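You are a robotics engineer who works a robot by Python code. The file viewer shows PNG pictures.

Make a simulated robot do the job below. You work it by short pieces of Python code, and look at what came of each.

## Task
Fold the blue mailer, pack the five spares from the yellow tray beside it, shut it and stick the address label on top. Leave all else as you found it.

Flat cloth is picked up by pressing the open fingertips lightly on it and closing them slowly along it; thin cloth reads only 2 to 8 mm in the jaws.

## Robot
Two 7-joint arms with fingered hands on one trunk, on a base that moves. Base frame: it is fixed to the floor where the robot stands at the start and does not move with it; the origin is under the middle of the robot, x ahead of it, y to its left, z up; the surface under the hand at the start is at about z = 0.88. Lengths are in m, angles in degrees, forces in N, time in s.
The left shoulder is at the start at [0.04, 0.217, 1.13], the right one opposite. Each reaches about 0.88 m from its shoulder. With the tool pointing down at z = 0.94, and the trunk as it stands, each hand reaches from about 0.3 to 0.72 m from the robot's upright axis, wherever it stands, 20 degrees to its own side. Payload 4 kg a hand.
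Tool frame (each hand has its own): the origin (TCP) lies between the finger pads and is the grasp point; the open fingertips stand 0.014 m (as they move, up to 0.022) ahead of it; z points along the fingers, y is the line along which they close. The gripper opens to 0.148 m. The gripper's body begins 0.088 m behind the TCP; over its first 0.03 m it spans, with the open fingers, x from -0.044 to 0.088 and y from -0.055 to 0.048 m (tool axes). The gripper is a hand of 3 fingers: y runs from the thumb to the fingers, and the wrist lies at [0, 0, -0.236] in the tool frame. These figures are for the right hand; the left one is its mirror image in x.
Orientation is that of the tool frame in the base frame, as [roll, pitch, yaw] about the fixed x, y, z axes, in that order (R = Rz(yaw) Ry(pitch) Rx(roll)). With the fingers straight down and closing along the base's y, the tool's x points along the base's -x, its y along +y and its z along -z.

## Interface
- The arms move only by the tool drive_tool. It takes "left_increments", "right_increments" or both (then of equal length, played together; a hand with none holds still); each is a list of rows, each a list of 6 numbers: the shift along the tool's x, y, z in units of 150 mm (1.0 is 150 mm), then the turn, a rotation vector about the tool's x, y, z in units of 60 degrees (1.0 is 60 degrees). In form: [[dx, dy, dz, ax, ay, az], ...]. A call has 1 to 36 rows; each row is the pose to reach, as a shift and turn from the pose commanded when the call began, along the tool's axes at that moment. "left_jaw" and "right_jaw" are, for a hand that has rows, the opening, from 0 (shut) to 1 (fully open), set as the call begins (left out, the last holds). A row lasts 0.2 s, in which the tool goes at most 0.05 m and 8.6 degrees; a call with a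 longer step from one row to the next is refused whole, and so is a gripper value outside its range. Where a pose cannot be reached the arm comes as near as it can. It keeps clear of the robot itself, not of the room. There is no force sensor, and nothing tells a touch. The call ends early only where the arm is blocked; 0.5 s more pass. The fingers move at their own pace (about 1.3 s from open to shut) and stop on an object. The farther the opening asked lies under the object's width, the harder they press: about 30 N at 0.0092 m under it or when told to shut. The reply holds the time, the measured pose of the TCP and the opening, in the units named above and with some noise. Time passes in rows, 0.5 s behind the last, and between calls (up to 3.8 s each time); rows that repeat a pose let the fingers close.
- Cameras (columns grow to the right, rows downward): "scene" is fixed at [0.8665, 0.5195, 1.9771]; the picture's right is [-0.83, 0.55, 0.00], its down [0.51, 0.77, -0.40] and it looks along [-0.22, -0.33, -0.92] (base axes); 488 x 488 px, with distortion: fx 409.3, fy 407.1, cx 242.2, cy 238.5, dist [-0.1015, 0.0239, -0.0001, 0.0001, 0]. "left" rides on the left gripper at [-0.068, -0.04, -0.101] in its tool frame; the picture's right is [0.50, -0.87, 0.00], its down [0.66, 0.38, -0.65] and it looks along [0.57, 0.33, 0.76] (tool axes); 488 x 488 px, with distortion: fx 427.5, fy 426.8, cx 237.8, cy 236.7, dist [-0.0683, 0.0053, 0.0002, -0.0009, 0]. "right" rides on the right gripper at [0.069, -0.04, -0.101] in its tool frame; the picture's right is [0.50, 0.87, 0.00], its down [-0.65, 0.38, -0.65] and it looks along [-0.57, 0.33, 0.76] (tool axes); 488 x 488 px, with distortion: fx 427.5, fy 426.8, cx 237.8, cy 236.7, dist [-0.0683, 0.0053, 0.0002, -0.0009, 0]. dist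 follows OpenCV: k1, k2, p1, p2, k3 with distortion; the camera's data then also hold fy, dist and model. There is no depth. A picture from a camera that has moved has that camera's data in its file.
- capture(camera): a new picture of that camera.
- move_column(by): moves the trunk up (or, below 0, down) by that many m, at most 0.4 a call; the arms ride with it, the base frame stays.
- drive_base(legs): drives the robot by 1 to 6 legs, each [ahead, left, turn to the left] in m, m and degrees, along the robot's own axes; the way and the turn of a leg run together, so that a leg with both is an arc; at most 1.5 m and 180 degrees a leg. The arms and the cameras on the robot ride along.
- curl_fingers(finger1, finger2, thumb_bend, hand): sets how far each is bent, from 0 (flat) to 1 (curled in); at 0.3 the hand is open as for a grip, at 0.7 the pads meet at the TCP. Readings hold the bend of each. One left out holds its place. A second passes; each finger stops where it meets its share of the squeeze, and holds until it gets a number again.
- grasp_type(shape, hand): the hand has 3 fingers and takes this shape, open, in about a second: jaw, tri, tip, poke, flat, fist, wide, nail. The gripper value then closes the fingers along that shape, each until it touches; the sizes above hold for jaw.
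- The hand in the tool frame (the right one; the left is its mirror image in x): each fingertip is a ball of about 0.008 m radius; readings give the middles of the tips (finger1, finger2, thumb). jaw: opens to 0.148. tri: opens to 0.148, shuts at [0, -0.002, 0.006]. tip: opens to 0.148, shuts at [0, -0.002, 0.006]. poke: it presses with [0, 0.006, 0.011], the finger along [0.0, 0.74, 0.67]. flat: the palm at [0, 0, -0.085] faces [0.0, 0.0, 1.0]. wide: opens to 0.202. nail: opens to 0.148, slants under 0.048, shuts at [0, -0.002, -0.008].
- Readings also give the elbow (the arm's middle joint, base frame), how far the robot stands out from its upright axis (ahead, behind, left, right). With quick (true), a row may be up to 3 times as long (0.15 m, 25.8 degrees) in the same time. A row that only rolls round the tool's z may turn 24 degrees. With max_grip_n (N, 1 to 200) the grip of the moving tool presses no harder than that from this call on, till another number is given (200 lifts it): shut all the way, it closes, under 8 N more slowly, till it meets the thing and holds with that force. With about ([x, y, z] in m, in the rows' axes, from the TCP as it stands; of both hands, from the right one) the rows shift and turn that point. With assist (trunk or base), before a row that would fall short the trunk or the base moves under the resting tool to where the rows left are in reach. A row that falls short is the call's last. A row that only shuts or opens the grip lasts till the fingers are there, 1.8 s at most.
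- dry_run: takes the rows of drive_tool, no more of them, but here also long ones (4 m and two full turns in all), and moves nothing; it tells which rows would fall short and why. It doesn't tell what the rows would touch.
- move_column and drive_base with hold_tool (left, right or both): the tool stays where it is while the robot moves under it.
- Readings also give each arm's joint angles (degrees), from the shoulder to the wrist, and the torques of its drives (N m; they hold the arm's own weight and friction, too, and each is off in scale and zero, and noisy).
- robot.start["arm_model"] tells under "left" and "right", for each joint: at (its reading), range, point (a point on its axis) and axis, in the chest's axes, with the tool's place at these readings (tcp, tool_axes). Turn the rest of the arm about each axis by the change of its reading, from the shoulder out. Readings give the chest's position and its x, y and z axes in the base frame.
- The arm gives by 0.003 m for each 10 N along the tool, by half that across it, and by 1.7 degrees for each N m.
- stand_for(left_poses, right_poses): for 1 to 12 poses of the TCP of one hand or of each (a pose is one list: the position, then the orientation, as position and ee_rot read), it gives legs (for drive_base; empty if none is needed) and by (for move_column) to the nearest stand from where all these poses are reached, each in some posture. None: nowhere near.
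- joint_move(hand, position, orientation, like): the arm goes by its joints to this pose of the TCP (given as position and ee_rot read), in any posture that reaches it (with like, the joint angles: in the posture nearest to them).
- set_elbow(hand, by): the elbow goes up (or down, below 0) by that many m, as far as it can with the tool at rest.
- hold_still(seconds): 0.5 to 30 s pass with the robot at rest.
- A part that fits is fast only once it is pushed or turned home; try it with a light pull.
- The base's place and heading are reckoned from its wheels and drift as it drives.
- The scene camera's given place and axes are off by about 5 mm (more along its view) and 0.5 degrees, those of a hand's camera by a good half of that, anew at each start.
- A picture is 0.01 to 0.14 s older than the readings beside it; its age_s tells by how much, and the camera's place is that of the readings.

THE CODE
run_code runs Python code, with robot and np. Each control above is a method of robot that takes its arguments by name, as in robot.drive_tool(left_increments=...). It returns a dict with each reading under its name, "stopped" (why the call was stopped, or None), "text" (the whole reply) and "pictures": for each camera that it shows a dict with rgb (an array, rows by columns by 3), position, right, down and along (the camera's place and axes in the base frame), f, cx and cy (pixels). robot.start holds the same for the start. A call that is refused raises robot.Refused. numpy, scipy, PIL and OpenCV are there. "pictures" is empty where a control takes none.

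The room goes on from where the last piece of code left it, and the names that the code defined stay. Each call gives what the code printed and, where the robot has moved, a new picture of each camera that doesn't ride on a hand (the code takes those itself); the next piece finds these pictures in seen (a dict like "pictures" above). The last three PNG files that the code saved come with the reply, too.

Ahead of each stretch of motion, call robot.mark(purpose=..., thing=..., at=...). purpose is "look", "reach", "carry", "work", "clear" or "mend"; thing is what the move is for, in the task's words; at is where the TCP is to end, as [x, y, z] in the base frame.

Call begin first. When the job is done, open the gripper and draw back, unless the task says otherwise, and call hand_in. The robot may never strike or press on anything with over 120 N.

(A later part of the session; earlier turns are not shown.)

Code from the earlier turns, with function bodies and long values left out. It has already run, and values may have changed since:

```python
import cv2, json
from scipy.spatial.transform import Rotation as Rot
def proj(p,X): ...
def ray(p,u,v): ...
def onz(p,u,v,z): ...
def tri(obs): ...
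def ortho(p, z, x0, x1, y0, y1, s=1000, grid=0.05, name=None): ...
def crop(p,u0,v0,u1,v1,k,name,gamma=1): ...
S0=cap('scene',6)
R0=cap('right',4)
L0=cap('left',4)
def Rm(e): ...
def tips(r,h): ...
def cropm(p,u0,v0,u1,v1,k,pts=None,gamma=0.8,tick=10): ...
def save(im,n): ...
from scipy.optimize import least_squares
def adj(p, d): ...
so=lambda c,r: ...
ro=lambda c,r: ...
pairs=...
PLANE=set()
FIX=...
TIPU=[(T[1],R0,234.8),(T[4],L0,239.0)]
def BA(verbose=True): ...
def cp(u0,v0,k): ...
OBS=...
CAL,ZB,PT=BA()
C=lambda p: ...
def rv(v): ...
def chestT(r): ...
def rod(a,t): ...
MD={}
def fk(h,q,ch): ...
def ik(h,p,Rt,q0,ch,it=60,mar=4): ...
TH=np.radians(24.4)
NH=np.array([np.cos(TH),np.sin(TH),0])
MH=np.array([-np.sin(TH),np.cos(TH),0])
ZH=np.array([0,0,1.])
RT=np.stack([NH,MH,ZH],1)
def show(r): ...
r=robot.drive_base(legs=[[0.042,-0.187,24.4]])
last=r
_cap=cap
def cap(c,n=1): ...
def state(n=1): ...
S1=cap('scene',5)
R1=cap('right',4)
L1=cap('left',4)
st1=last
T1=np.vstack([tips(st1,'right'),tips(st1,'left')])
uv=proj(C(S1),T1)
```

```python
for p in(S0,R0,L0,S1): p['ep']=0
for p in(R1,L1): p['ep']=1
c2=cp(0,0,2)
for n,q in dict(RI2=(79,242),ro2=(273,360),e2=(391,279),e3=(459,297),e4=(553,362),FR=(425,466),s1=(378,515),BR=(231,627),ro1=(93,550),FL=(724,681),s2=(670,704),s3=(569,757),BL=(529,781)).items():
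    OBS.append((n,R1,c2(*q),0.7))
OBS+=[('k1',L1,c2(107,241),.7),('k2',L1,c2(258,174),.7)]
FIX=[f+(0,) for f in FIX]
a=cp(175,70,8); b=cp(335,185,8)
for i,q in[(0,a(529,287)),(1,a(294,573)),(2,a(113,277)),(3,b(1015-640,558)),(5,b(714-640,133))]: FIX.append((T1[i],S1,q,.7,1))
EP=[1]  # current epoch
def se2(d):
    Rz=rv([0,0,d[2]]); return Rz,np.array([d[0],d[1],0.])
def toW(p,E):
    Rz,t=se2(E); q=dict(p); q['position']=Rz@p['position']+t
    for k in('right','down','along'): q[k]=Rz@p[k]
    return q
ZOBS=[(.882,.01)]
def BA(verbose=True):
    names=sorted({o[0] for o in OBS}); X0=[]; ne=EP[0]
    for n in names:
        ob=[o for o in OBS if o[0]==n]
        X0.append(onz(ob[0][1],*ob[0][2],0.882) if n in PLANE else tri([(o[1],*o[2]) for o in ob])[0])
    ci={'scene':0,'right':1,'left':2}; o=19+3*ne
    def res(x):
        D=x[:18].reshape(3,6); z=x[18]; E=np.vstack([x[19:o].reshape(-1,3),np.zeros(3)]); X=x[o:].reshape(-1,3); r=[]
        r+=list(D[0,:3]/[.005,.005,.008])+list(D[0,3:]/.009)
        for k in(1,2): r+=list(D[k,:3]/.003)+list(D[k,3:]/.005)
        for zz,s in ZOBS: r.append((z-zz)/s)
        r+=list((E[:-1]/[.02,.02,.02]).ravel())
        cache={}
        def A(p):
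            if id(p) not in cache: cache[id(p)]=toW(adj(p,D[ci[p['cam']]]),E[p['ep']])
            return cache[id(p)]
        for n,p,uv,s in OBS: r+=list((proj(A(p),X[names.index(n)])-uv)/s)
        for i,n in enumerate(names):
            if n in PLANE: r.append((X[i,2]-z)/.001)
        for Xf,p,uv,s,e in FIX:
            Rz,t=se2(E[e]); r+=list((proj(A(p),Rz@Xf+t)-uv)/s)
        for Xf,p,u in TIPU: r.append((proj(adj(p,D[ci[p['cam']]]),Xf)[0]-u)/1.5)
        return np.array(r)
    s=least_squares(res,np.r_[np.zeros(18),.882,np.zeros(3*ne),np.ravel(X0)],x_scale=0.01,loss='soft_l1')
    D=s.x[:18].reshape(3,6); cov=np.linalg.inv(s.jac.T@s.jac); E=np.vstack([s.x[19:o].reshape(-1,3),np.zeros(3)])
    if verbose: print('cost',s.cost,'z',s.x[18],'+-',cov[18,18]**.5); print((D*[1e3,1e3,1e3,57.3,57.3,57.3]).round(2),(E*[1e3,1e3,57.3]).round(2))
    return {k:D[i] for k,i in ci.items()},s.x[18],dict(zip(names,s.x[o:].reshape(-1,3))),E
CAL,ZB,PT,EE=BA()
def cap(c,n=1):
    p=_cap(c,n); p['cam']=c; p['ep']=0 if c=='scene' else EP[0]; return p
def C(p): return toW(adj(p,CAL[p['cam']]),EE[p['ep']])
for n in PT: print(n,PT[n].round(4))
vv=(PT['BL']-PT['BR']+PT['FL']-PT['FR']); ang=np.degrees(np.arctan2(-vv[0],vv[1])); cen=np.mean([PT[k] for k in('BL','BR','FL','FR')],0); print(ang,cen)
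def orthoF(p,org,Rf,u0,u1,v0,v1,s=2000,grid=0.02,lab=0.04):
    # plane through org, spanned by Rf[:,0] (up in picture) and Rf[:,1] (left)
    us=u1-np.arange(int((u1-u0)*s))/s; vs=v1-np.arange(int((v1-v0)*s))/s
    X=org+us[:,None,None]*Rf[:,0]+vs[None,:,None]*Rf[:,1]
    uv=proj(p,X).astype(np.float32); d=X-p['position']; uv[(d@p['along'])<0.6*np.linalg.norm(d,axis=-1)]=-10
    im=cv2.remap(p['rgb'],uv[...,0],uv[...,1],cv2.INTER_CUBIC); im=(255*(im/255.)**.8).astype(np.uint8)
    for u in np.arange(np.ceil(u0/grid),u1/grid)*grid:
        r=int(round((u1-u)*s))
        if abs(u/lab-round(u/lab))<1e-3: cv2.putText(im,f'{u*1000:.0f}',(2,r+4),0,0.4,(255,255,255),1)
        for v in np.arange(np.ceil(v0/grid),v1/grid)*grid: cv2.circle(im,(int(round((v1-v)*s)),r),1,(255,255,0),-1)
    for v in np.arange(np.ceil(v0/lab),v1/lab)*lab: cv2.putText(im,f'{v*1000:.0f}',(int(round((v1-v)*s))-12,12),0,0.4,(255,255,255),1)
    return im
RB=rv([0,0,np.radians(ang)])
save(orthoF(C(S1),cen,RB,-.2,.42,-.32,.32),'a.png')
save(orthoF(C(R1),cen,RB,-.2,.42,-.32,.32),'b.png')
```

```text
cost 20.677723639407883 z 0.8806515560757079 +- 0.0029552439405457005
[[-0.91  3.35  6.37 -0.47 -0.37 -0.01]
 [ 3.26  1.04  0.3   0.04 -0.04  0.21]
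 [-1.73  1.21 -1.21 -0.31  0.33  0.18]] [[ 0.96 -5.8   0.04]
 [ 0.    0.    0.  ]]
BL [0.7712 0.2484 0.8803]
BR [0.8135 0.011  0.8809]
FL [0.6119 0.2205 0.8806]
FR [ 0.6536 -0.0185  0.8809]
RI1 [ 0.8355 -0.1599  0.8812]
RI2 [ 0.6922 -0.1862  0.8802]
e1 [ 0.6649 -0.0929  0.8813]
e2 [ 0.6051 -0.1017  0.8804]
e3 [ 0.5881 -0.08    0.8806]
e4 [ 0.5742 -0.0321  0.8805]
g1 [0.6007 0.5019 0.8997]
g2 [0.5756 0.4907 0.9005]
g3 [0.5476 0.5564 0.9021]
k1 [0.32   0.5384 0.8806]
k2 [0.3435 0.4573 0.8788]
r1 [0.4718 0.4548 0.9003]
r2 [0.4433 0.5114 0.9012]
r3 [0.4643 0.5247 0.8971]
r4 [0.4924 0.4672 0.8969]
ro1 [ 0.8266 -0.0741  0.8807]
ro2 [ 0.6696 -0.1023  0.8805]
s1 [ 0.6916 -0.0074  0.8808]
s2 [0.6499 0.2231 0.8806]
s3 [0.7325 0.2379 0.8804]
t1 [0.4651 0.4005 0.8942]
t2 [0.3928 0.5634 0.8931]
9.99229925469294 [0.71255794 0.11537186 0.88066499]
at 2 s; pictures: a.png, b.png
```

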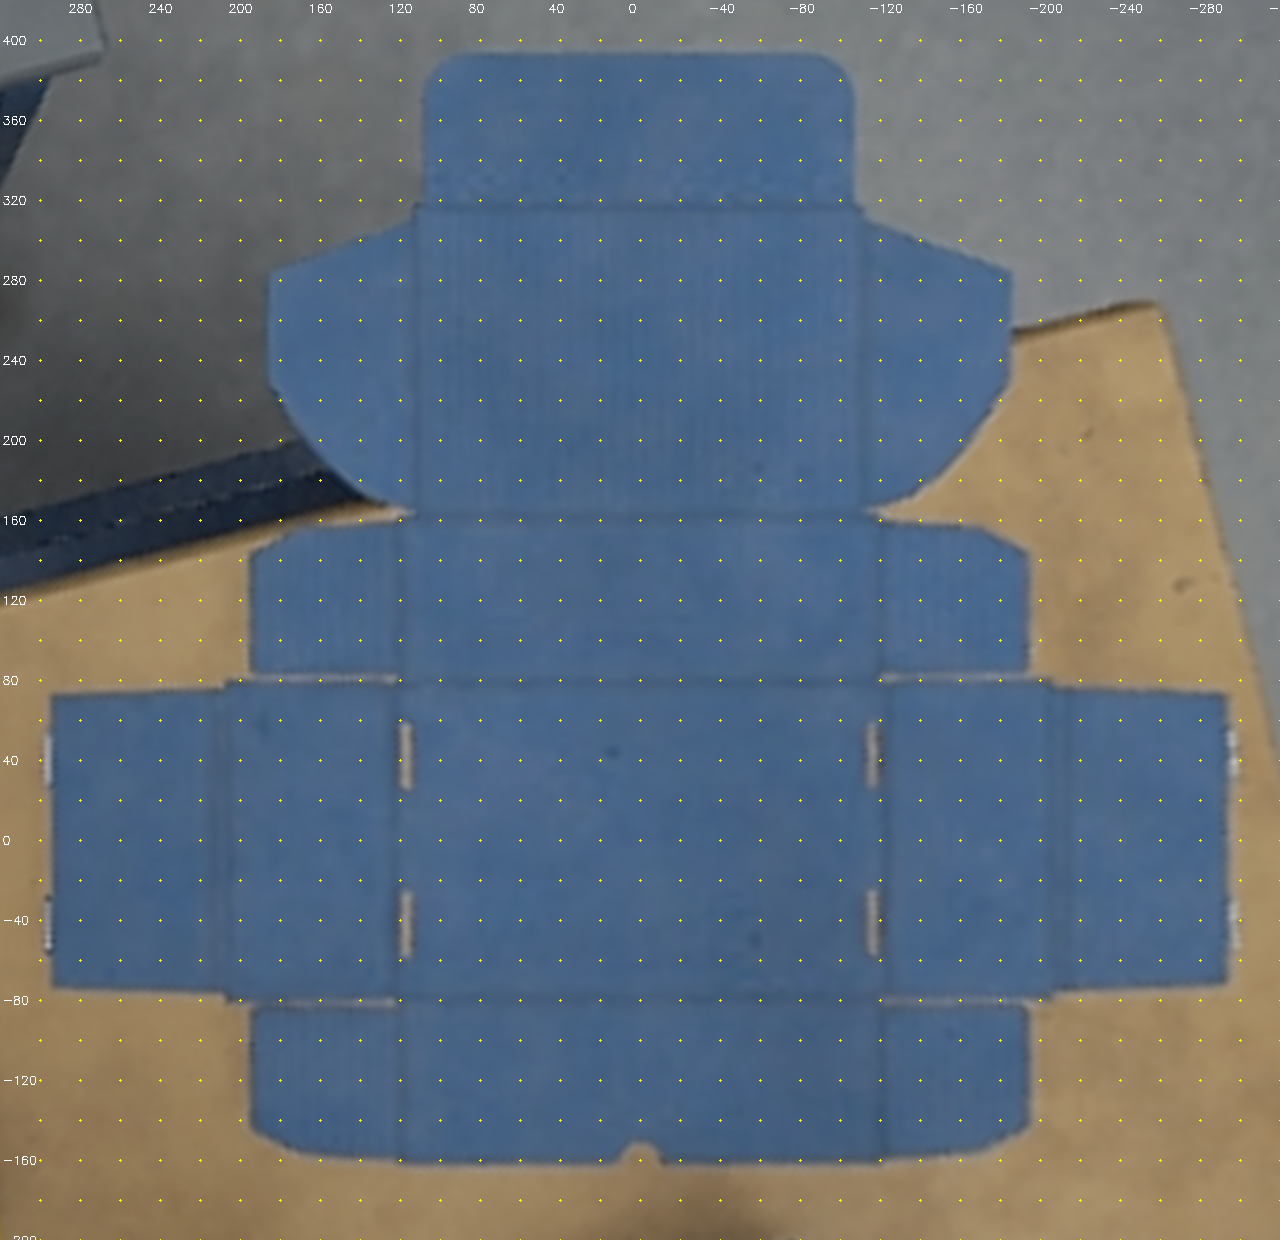

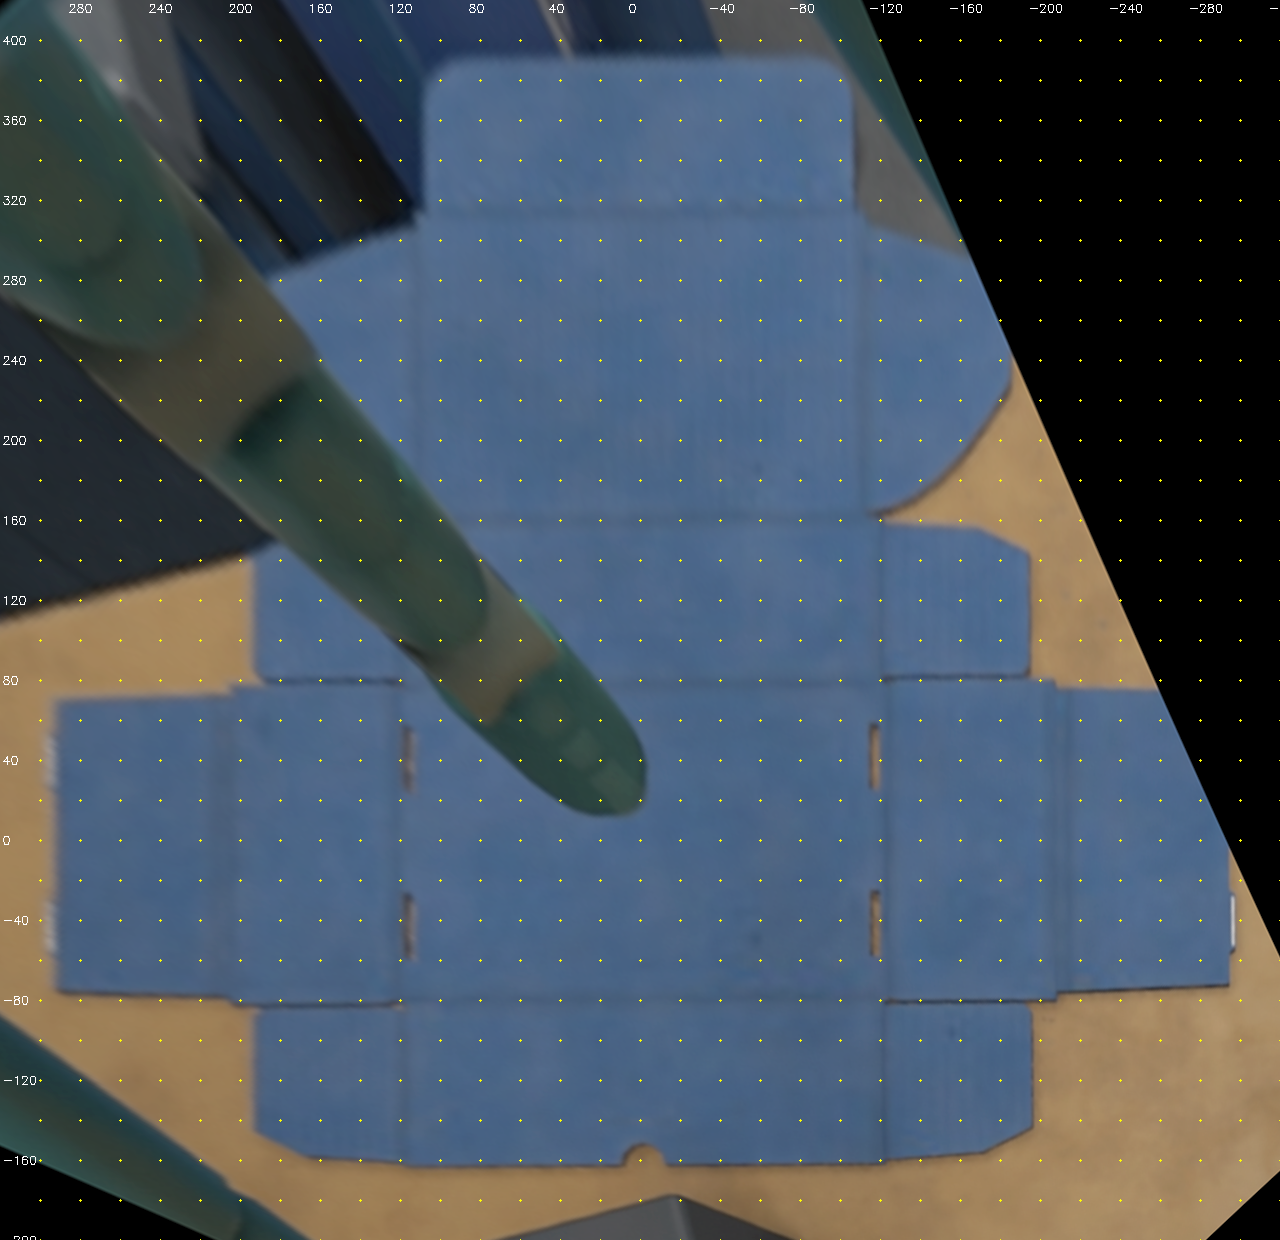

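```python
from scipy.spatial.transform import Slerp
from scipy.interpolate import PchipInterpolator
def pose(r,h): return np.array(r[h+'_position'],float),Rm(r[h+'_ee_rot'])
CMD={h:pose(last,h) for h in('left','right')}
D0=np.diag([-1.,1.,-1.])
def Rz(a): return rv([0,0,np.radians(a)])
def ori(yaw,tilt=0,tdir=0,F=None):
    # fingers down, turned by yaw, then the fingers tipped by tilt towards azimuth tdir; all in frame F
    F=RB if F is None else F
    t=np.radians(tdir); ax=np.array([np.sin(t),-np.cos(t),0])
    return F@rv(ax*np.radians(tilt))@Rz(yaw)@D0
def B(u,v,w): return cen+RB@np.array([u,v,w])/1000
def toB(X): return (np.asarray(X)-cen)@RB*1000
def toT(X): return np.asarray(X)@RT
def angle(A,Bm): return np.degrees(np.linalg.norm(Rot.from_matrix(A.T@Bm).as_rotvec()))
def plan(h,wps,v=0.035,w=7.0,n=None,start=None,ease=True):
    W=[start or CMD[h]]+list(wps)
    d=np.array([max(np.linalg.norm(b[0]-a[0])/v,angle(a[1],b[1])/w,1e-3) for a,b in zip(W[:-1],W[1:])]); s=np.r_[0,np.cumsum(d)]
    n=n or int(np.ceil(s[-1]*(1.1 if ease else 1)))+(1 if ease else 0)
    t=np.arange(1,n+1)/n
    if ease and n>2:
        vel=np.minimum(1,np.minimum(np.arange(n)+.9,n-np.arange(n)-.3)/1.8); t=np.cumsum(vel)/vel.sum()
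    t=np.minimum(t*s[-1],s[-1])
    Pp=PchipInterpolator(s,np.array([a[0] for a in W]))(t); Rr=Slerp(s,Rot.from_matrix([a[1] for a in W]))(t).as_matrix()
    return list(zip(Pp,Rr))
def rows(h,path):
    p0,R0_=CMD[h]
    return [[float(x) for x in np.r_[R0_.T@(p-p0)/.15,np.degrees(Rot.from_matrix(R0_.T@Q).as_rotvec())/60]] for p,Q in path]
def segd(a,b,c,d):
    s=np.linspace(0,1,25)[:,None]; A=a+s*(b-a); e=d-c; t=np.clip((A-c)@e/(e@e),0,1)[:,None]
    return np.linalg.norm(A-c-t*e,axis=1).min()
def TT(n,m,z): return RT@np.array([n,m,z])
EAS=[TT(.435,-.07,1.095),TT(.435,.38,1.095),TT(.32,-.07,.88)]
def check(h,path,q=None,verbose=True,ch=None):
    q=np.array(last[h+'_joint angles']) if q is None else q; ch=ch or chestT(last); worst=0;cl=9; qs=[]
    x,Rc,_,_=fk(h,last[h+'_joint angles'],chestT(last)); off=np.array(last[h+'_position'])-x
    for p,Q in path:
        q,e,P_=ik(h,p-off,Q,q,ch); worst=max(worst,e); qs.append(q)
        for a,b in((P_[1],P_[3]),(P_[3],P_[5]),(P_[5],p-.09*Q[:,2])):
            cl=min(cl,segd(a,b,EAS[0],EAS[1]),segd(a,b,EAS[0],EAS[2]))
    if verbose: print(h,len(path),'rows; err %.4f easel %.3f'%(worst,cl),'q',q.round(0),'elbow(T)',toT(P_[3]).round(2),'wrist',toT(P_[5]).round(2))
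    return q,worst,cl
def pad(Lp,Rp):
    n=max(len(Lp),len(Rp)); return Lp+[Lp[-1]]*(n-len(Lp)),Rp+[Rp[-1]]*(n-len(Rp))
def dry(left=None,right=None):
    kw={}
    if left and right: left,right=pad(left,right)
    if left: kw['left_increments']=rows('left',left)
    if right: kw['right_increments']=rows('right',right)
    t=robot.dry_run(**kw)['text']; print('DRY:',t if 'every row' not in t else 'ok'); return 'every row' in t
LOG=[]
def go(left=None,right=None,**kw):
    global last
    if left and right: left,right=pad(left,right)
    if left: kw['left_increments']=rows('left',left)
    if right: kw['right_increments']=rows('right',right)
    r=robot.drive_tool(**kw); last=r; LOG.append(r)
    for h,pa in(('left',left),('right',right)):
        if pa:
            CMD[h]=pa[-1]; p,Q=pose(r,h)
            print(h,'B',toB(p).round(1),'err',((p-pa[-1][0])@RB*1000).round(1),'ang %.1f'%angle(Q,pa[-1][1]),'gap',r[h+'_finger_gap'],'q',np.round(r[h+'_joint angles']),'elbT',toT(r[h+'_elbow']).round(2))
    if r['stopped'] or 'short' in r['text']: print('STOP',r['stopped'],r['text'][:600])
    return r
Rr1=C(R1)
print('disp',[toT(onz(Rr1,*c2(*q),z)).round(3) for q,z in[((689,363),.879),((873,150),.879),((727,470),.951),((940,575),.951)]],'cen',toT(cen), 'table edge',[toT(onz(C(S1),u/2,v/2,.879)).round(3) for u,v in[(174,501),(403,225),(756,872)]])
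for yaw in(-30,90):
    for tl in(22,27,32):
        pl=plan('left',[(B(40,40,110),ori(yaw,tl,0)),(B(45,30,20),ori(yaw,tl,0))]); print(yaw,tl,end=' '); check('left',pl)
for yaw in(50,-70):
    pr=plan('right',[(B(-165,-95,40),ori(yaw,10,20))]); check('right',pr)
```

```text
disp [array([ 0.482, -0.215,  0.879]), array([ 0.375, -0.215,  0.879]), array([ 0.481, -0.216,  0.951]), array([ 0.481, -0.1  ,  0.951])] cen [ 0.6965755  -0.18929358  0.88066499] table edge [array([ 0.89 , -0.502,  0.879]), array([ 0.3  , -0.504,  0.879]), array([0.889, 0.427, 0.879])]
-30 22 left 18 rows; err 0.0015 easel 0.041 q [  92.   -4. -105.   26. -103.   76. -124.] elbow(T) [ 0.4  -0.04  1.14] wrist [ 0.66 -0.15  1.12]
-30 27 left 18 rows; err 0.0000 easel 0.042 q [  93.    2. -102.   43. -111.   70. -110.] elbow(T) [0.41 0.01 1.14] wrist [ 0.64 -0.15  1.11]
-30 32 left 18 rows; err 0.0000 easel 0.039 q [  92.    7. -102.   53. -118.   65.  -99.] elbow(T) [0.41 0.03 1.14] wrist [ 0.62 -0.14  1.1 ]
90 22 left 18 rows; err 0.0044 easel 0.037 q [  90.  -11.  -98.   10. -108.   80.  -15.] elbow(T) [ 0.39 -0.08  1.13] wrist [ 0.66 -0.15  1.12]
90 27 left 18 rows; err 0.0000 easel 0.035 q [  91.    3.  -97.   43. -117.   73.    9.] elbow(T) [0.41 0.01 1.13] wrist [ 0.64 -0.15  1.11]
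90 32 left 18 rows; err 0.0000 easel 0.028 q [  90.    7.  -96.   53. -124.   69.   18.] elbow(T) [0.41 0.04 1.13] wrist [ 0.62 -0.14  1.1 ]
right 8 rows; err 0.0000 easel 0.179 q [  92.   21.  -87.  101. -133.  110.   99.] elbow(T) [ 0.39 -0.51  1.14] wrist [ 0.47 -0.24  1.16]
right 15 rows; err 0.0794 easel 0.197 q [  79.   15.  -62.   81. -160.  145.  168.] elbow(T) [ 0.4  -0.48  1.08] wrist [ 0.55 -0.26  1.17]
at 2 s; pictures: none, as the robot has not moved
```

```python
robot.mark(purpose='reach',thing='blue mailer',at=[float(x) for x in B(-180,-95,40)])
last=robot.move_column(by=0.14,hold_tool='both'); show(last)
last=robot.grasp_type(shape='nail',hand='right'); show(last)
CMD={h:pose(last,h) for h in('left','right')}
for yaw in(-30,90):
    for tl in(27,32,37):
        pl=plan('left',[(B(30,40,130),ori(yaw,tl,0)),(B(45,30,20),ori(yaw,tl,0))]); print(yaw,tl,end=' '); check('left',pl)
pr=plan('right',[(B(-165,-95,40),ori(50,10,20))]); check('right',pr)
```

```text
t 4.8 stopped None
left [0.4066, 0.3522, 1.159] [180.0, -0.1, -155.6] gap 0.1479 jaw [0.3, 0.3, 0.3] 
   q [119.8, 50.7, -113.4, 89.2, -107.5, 110.5, -91.0] elbow [0.1235, 0.3732, 1.3847] 
   tips [[-0.0702, 0.0403, 0.0057], [0.0711, 0.041, 0.0063], [-0.0004, -0.0821, 0.0063]] tq [15.02, -4.45, 5.19, -2.24, 0.05, 0.21, -0.07]
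right [0.5317, -0.1497, 1.0844] [-179.8, -0.1, -155.6] gap 0.1478 jaw [0.3, 0.3, 0.3] 
   q [90.1, 39.5, -79.5, 119.1, -127.6, 123.1, 127.3] elbow [0.565, -0.4236, 1.2758] 
   tips [[0.0708, 0.041, 0.006], [-0.0709, 0.0415, 0.0056], [0.0004, -0.082, 0.0059]] tq [14.17, -0.39, 5.68, -0.6, 0.11, 0.08, -0.12]
robot [0.0786, -0.1791, 24.6] chest [0.0852, -0.1721, 1.2675]
t 5.7 stopped None
left [0.4062, 0.3533, 1.1592] [-179.9, -0.1, -155.6] gap 0.1479 jaw [0.3, 0.3, 0.3] 
   q [119.9, 50.6, -113.4, 88.9, -107.4, 110.6, -91.3] elbow [0.1233, 0.3698, 1.3872] 
   tips [[-0.0702, 0.0403, 0.0057], [0.0711, 0.041, 0.0063], [-0.0004, -0.0821, 0.0063]] tq [14.2, -4.97, 5.76, -2.53, -0.07, 0.18, 0.05]
right [0.5324, -0.1484, 1.0848] [-179.9, -0.1, -155.6] gap 0.1478 nail [0.3, 0.3, 0.3] 
   q [90.2, 39.5, -79.5, 119.1, -127.5, 123.1, 127.3] elbow [0.565, -0.4236, 1.2758] 
   tips [[0.0708, 0.041, 0.006], [-0.0709, 0.0415, 0.0056], [0.0004, -0.082, 0.0059]] tq [13.86, -0.19, 5.72, -0.16, 0.05, -0.08, -0.1]
robot [0.0786, -0.1791, 24.6] chest [0.0853, -0.1721, 1.2673]
-30 27 left 18 rows; err 0.0001 easel 0.074 q [  77.   -4. -100.   25. -112.   58. -115.] elbow(T) [ 0.39 -0.03  1.18] wrist [ 0.64 -0.14  1.11]
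-30 32 left 18 rows; err 0.0001 easel 0.072 q [  78.    2. -102.   39. -121.   52.  -99.] elbow(T) [0.4  0.   1.18] wrist [ 0.62 -0.14  1.1 ]
-30 37 left 18 rows; err 0.0000 easel 0.065 q [  77.    5. -103.   48. -130.   48.  -87.] elbow(T) [0.4  0.03 1.18] wrist [ 0.61 -0.14  1.09]
90 27 left 18 rows; err 0.0001 easel 0.070 q [  76.   -4.  -91.   25. -121.   60.    4.] elbow(T) [ 0.39 -0.03  1.18] wrist [ 0.64 -0.14  1.11]
90 32 left 18 rows; err 0.0001 easel 0.061 q [  75.    2.  -92.   39. -130.   57.   18.] elbow(T) [0.39 0.01 1.17] wrist [ 0.62 -0.14  1.1 ]
90 37 left 18 rows; err 0.0000 easel 0.050 q [  73.    5.  -92.   48. -139.   54.   28.] elbow(T) [0.39 0.03 1.16] wrist [ 0.61 -0.14  1.09]
right 8 rows; err 0.0000 easel 0.179 q [  77.   20.  -93.   98. -143.   98.  104.] elbow(T) [ 0.38 -0.51  1.19] wrist [ 0.47 -0.24  1.15]
at 6 s; pictures: scene
```

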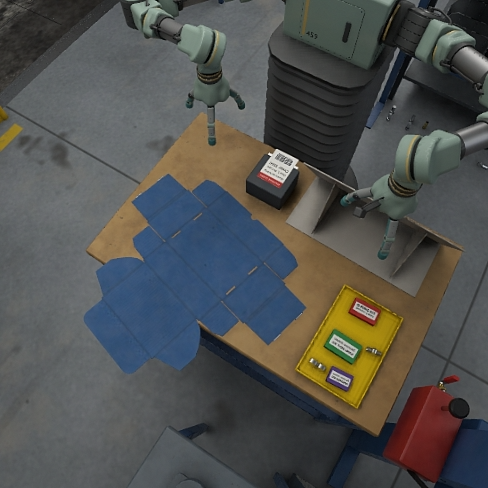

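```python
def swivel(h,q,by,ch=None):
    ch=ch or chestT(last); q=np.array(q,float); p,Q,P_,A_=fk(h,q,ch); z0=P_[3][2]
    for k in range(200):
        x,Rc,P_,A_=fk(h,q,ch); J=np.vstack([np.cross(A_,x-P_).T,A_.T]); nv=np.linalg.svd(J)[2][-1]
        g=np.r_[np.cross(A_[:3],P_[3]-P_[:3])[:,2],0,0,0,0]@nv; err=z0+by-P_[3][2]
        if abs(err)<.003 or abs(g)<.01: break
        qn=q+nv*np.sign(g*err)*1.5
        if (qn<MD[h]['rng'][:,0]+4).any() or (qn>MD[h]['rng'][:,1]-4).any(): break
        q,_,_=ik(h,p,Q,qn,ch)
    return q,P_[3][2]-z0
for by in(.05,.1,.13,.17):
    q,dz=swivel('left',last['left_joint angles'],by); print(by,dz,q.round())
    for yaw in(-30,90):
        pl=plan('left',[(B(30,40,130),ori(yaw,30,0)),(B(45,30,20),ori(yaw,30,0))]); check('left',pl,q)
```

```text
0.05 0.04787437236763781 [ 131.   45. -134.   89.  -91.   96.  -89.]
left 18 rows; err 0.0001 easel 0.087 q [  82.   -2. -118.   35.  -99.   47. -102.] elbow(T) [ 0.4  -0.02  1.2 ] wrist [ 0.63 -0.14  1.11]
left 18 rows; err 0.0001 easel 0.089 q [  83.   -2. -121.   35.  -97.   46.   18.] elbow(T) [ 0.4  -0.02  1.21] wrist [ 0.63 -0.14  1.11]
0.1 0.06786985387329181 [ 135.   42. -142.   89.  -83.   90.  -89.]
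left 18 rows; err 0.0001 easel 0.092 q [  84.   -3. -125.   35.  -91.   44. -102.] elbow(T) [ 0.4  -0.02  1.21] wrist [ 0.63 -0.14  1.11]
left 18 rows; err 0.0001 easel 0.096 q [  85.   -4. -133.   35.  -82.   41.   18.] elbow(T) [ 0.4  -0.03  1.22] wrist [ 0.63 -0.14  1.11]
0.13 0.06786985387329181 [ 135.   42. -142.   89.  -83.   90.  -89.]
left 18 rows; err 0.0001 easel 0.092 q [  84.   -3. -125.   35.  -91.   44. -102.] elbow(T) [ 0.4  -0.02  1.21] wrist [ 0.63 -0.14  1.11]
left 18 rows; err 0.0001 easel 0.096 q [  85.   -4. -133.   35.  -82.   41.   18.] elbow(T) [ 0.4  -0.03  1.22] wrist [ 0.63 -0.14  1.11]
0.17 0.06786985387329181 [ 135.   42. -142.   89.  -83.   90.  -89.]
left 18 rows; err 0.0001 easel 0.092 q [  84.   -3. -125.   35.  -91.   44. -102.] elbow(T) [ 0.4  -0.02  1.21] wrist [ 0.63 -0.14  1.11]
left 18 rows; err 0.0001 easel 0.096 q [  85.   -4. -133.   35.  -82.   41.   18.] elbow(T) [ 0.4  -0.03  1.22] wrist [ 0.63 -0.14  1.11]
at 6 s; pictures: none, as the robot has not moved
```

```python
last=robot.set_elbow(hand='left',by=0.05); print(last['left_joint angles'],last['left_elbow'],last['stopped'])
pl=plan('left',[(B(-20,90,170),ori(-20,22,0)),(B(35,35,60),ori(-30,29,0))]); check('left',pl)
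pr=plan('right',[(B(-160,-125,90),ori(50,8,25)),(B(-155,-100,40),ori(55,10,25))],n=len(pl)); check('right',pr)
if dry(pl,pr):
    robot.mark(purpose='reach',thing='front wall of the blue mailer',at=[float(x) for x in pr[-1][0]])
    r=go(pl,pr,left_jaw=0.27,right_jaw=0.27); show(r)
    R2=cap('right',3); L2=cap('left',3)
    save(cropm(R2,0,0,488,488,2,proj(C(R2),tips(r,'right'))),'a.png'); save(cropm(L2,0,0,488,488,2,proj(C(L2),tips(r,'left'))),'b.png')
```

```text
[132.3, 44.8, -136.2, 89.0, -88.8, 93.8, -88.9] [0.1238, 0.345, 1.4371] None
left 16 rows; err 0.0001 easel 0.128 q [  89.    2. -122.   46.  -98.   49.  -97.] elbow(T) [0.41 0.01 1.25] wrist [ 0.62 -0.13  1.15]
right 16 rows; err 0.0001 easel 0.190 q [  77.   21.  -93.   97. -141.   96.   98.] elbow(T) [ 0.38 -0.51  1.19] wrist [ 0.48 -0.25  1.15]
DRY: ok
left B [33.6 33.8 62.3] err [-1.4 -1.2  2.3] ang 0.4 gap 0.0386 q [  88.    4. -115.   48. -106.   52.  -96.] elbT [0.41 0.02 1.24]
right B [-155.4 -100.2   41.2] err [-0.4 -0.2  1.2] ang 0.3 gap 0.0382 q [  77.   22.  -92.   97. -142.   96.   98.] elbT [ 0.38 -0.52  1.19]
t 11.5 stopped None
left [0.7398, 0.1545, 0.943] [164.9, 24.9, 156.6] gap 0.0386 jaw [0.59, 0.59, 0.6] 
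   q [87.5, 3.7, -115.1, 47.7, -106.4, 52.3, -96.3] elbow [0.3642, 0.1858, 1.2445] 
   tips [[-0.024, 0.0141, 0.0059], [0.0237, 0.0144, 0.0056], [-0.0005, -0.0277, 0.0065]] tq [20.91, -0.01, 3.89, -1.96, -0.18, -0.04, 0.06]
right [0.5769, -0.0103, 0.9219] [-174.8, 8.7, -114.9] gap 0.0382 nail [0.63, 0.63, 0.52] 
   q [77.1, 21.5, -92.5, 97.3, -141.8, 96.4, 98.4] elbow [0.563, -0.3146, 1.1891] 
   tips [[0.0243, 0.0137, -0.0083], [-0.0245, 0.0145, -0.0081], [-0.0003, -0.028, -0.0082]] tq [15.97, 0.65, 6.0, 1.8, -0.04, -0.12, -0.12]
robot [0.0786, -0.1791, 24.6] chest [0.0857, -0.1738, 1.2696]
at 12 s; pictures: scene, a.png, b.png
```

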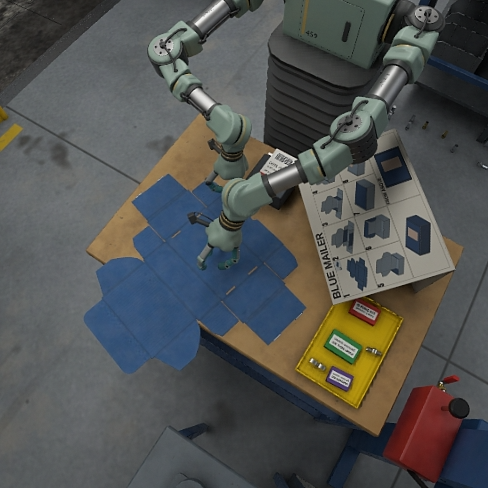

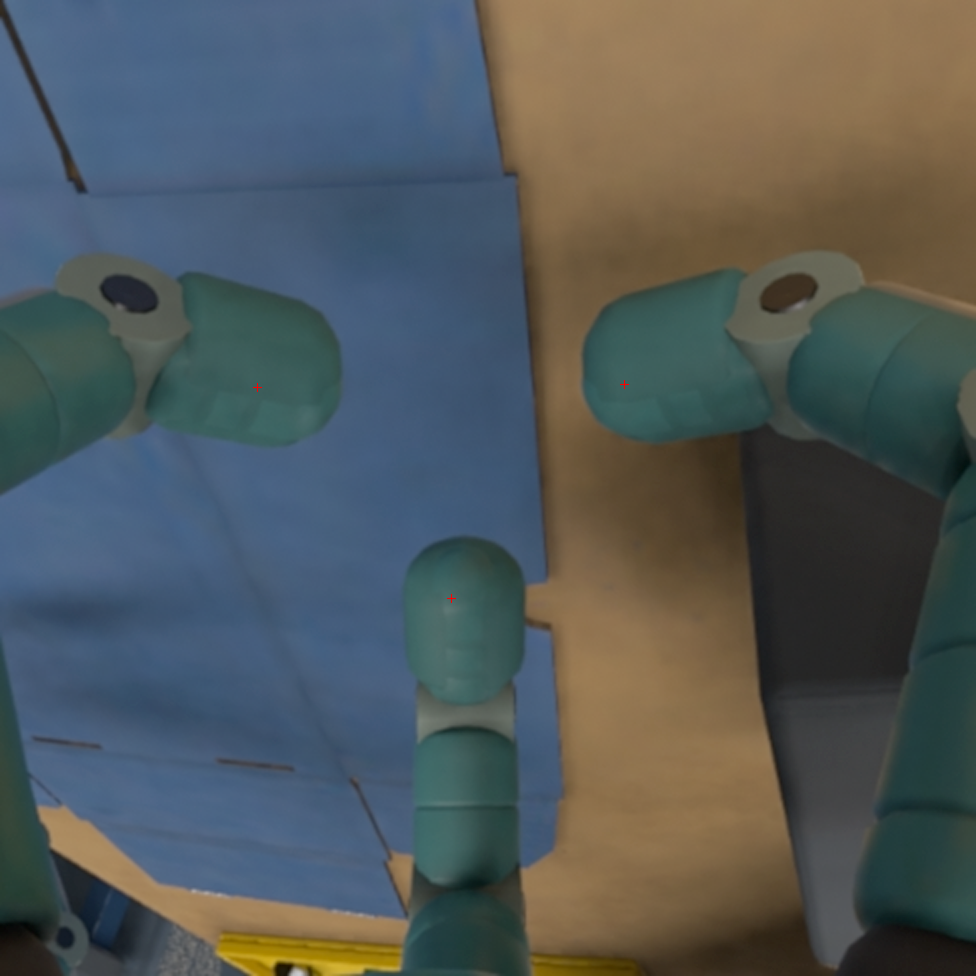

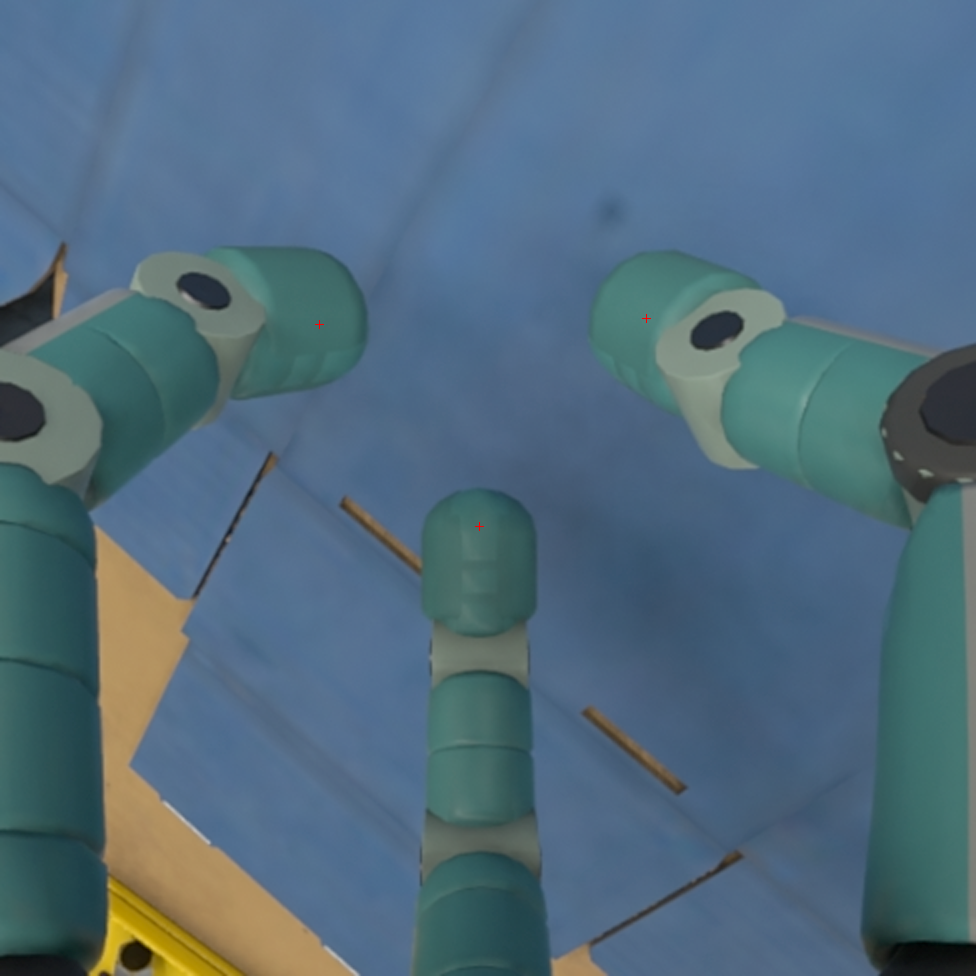

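```python
S2=cap('scene',8)
save(cropm(S2,270,110,480,340,5),'a.png')
save(orthoF(C(S2),TT(0,0,.879),RT,.2,.95,-.3,.55,s=1400,grid=.05,lab=.05),'b.png')
save(orthoF(C(S1),TT(0,0,.879),RT,.2,.95,-.3,.55,s=1400,grid=.05,lab=.05),'c.png')
```

```text
at 12 s; pictures: a.png, b.png, c.png
```

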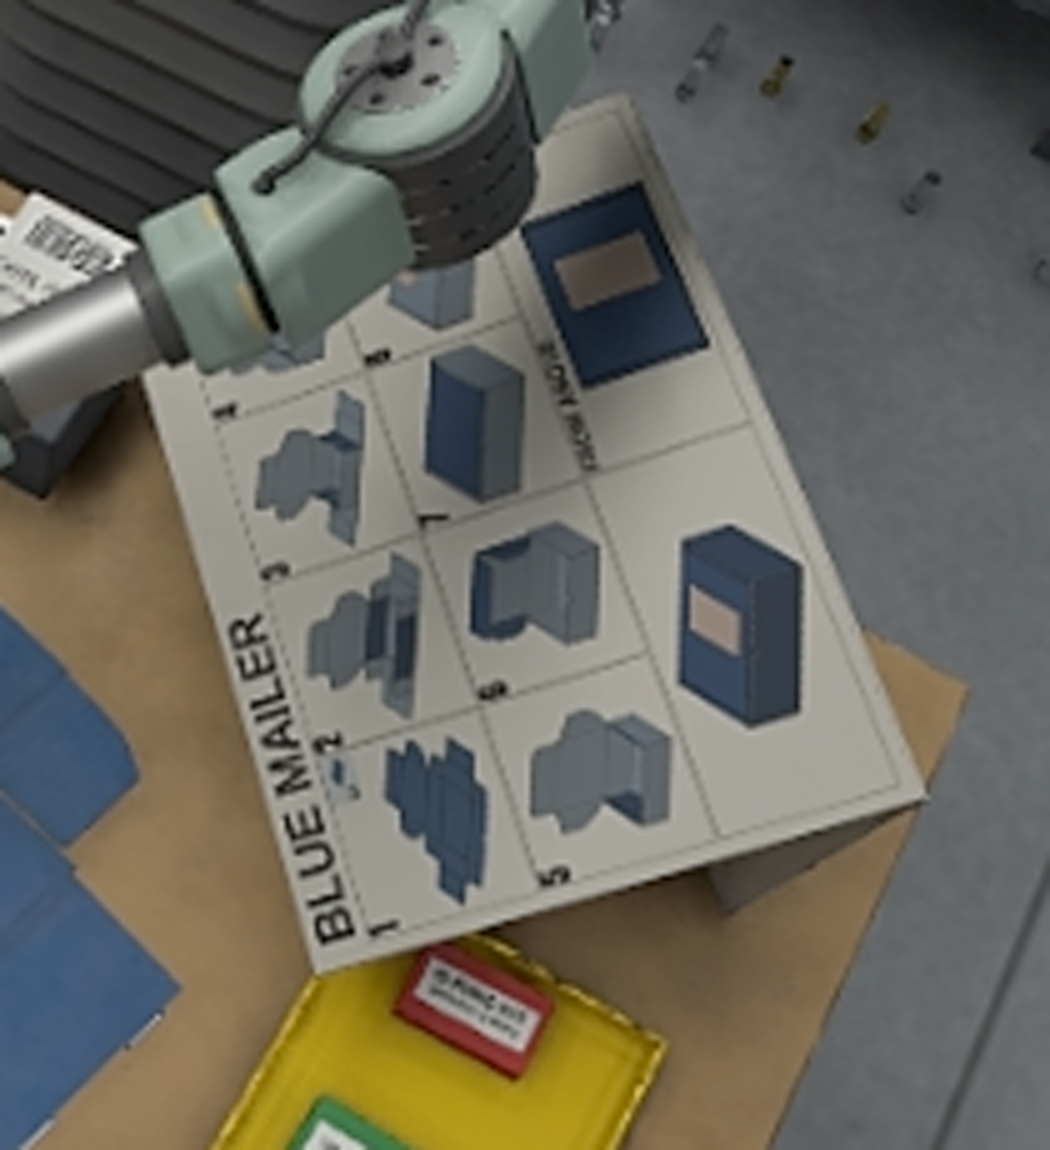

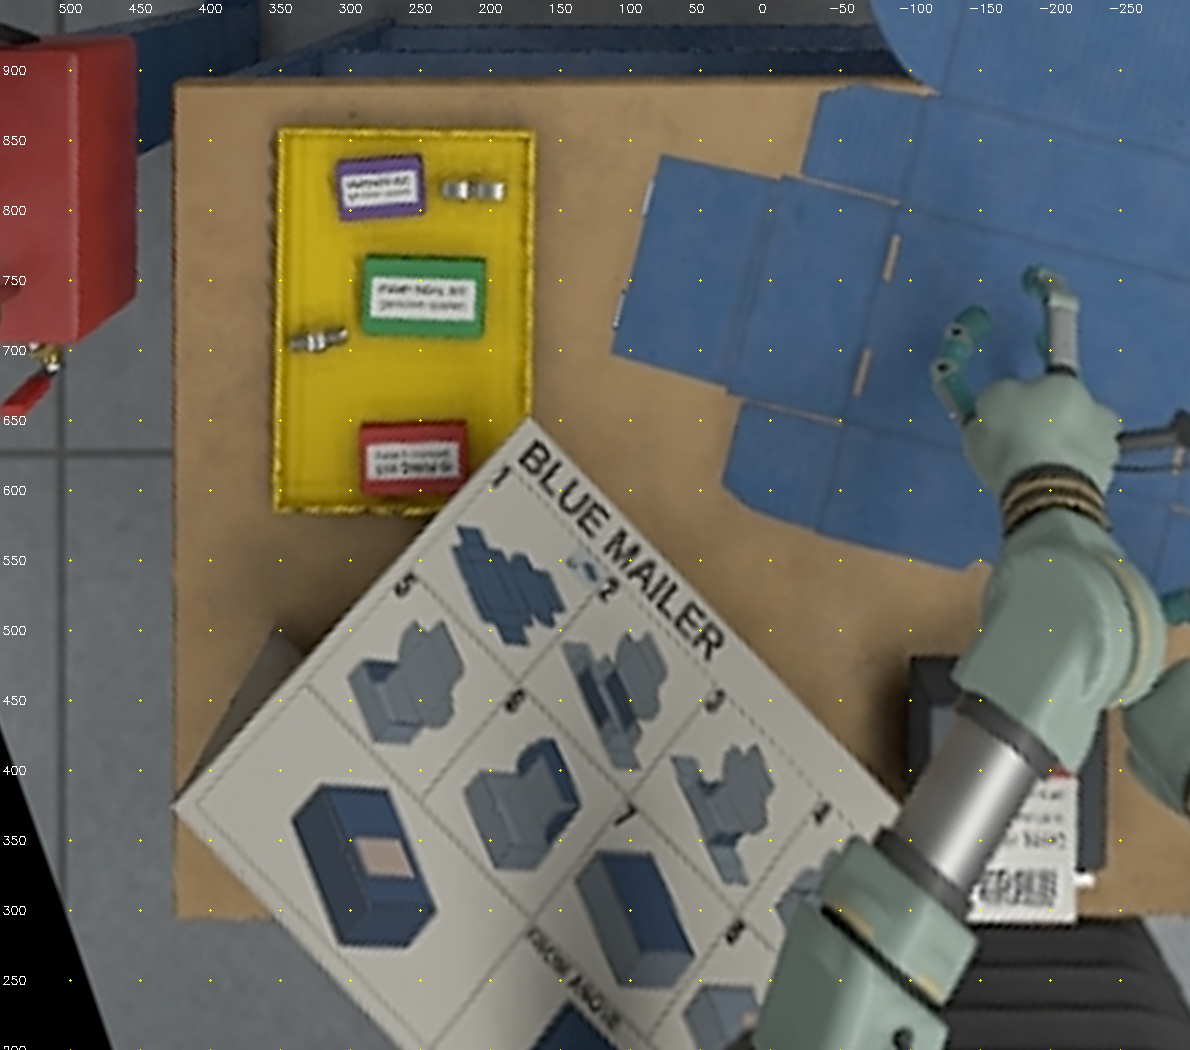

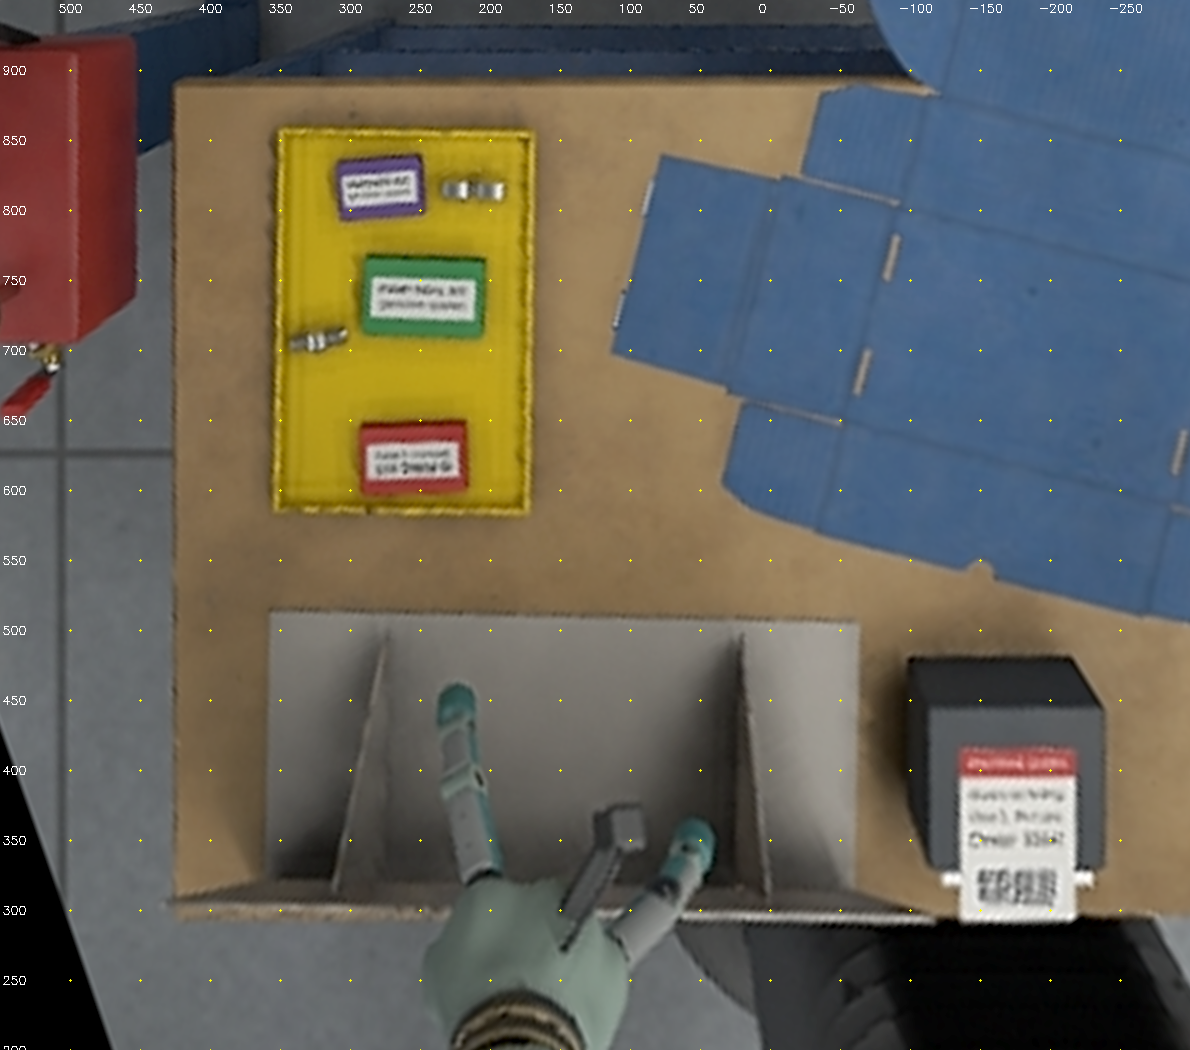

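```python
save(cropm(S1,280,150,480,310,6,gamma=.6),'a.png')
save(cropm(L0,150,300,488,488,3,gamma=.6),'b.png')
save(cropm(S2,275,115,470,315,6,gamma=.6),'c.png')
```

```text
at 12 s; pictures: a.png, b.png, c.png
```

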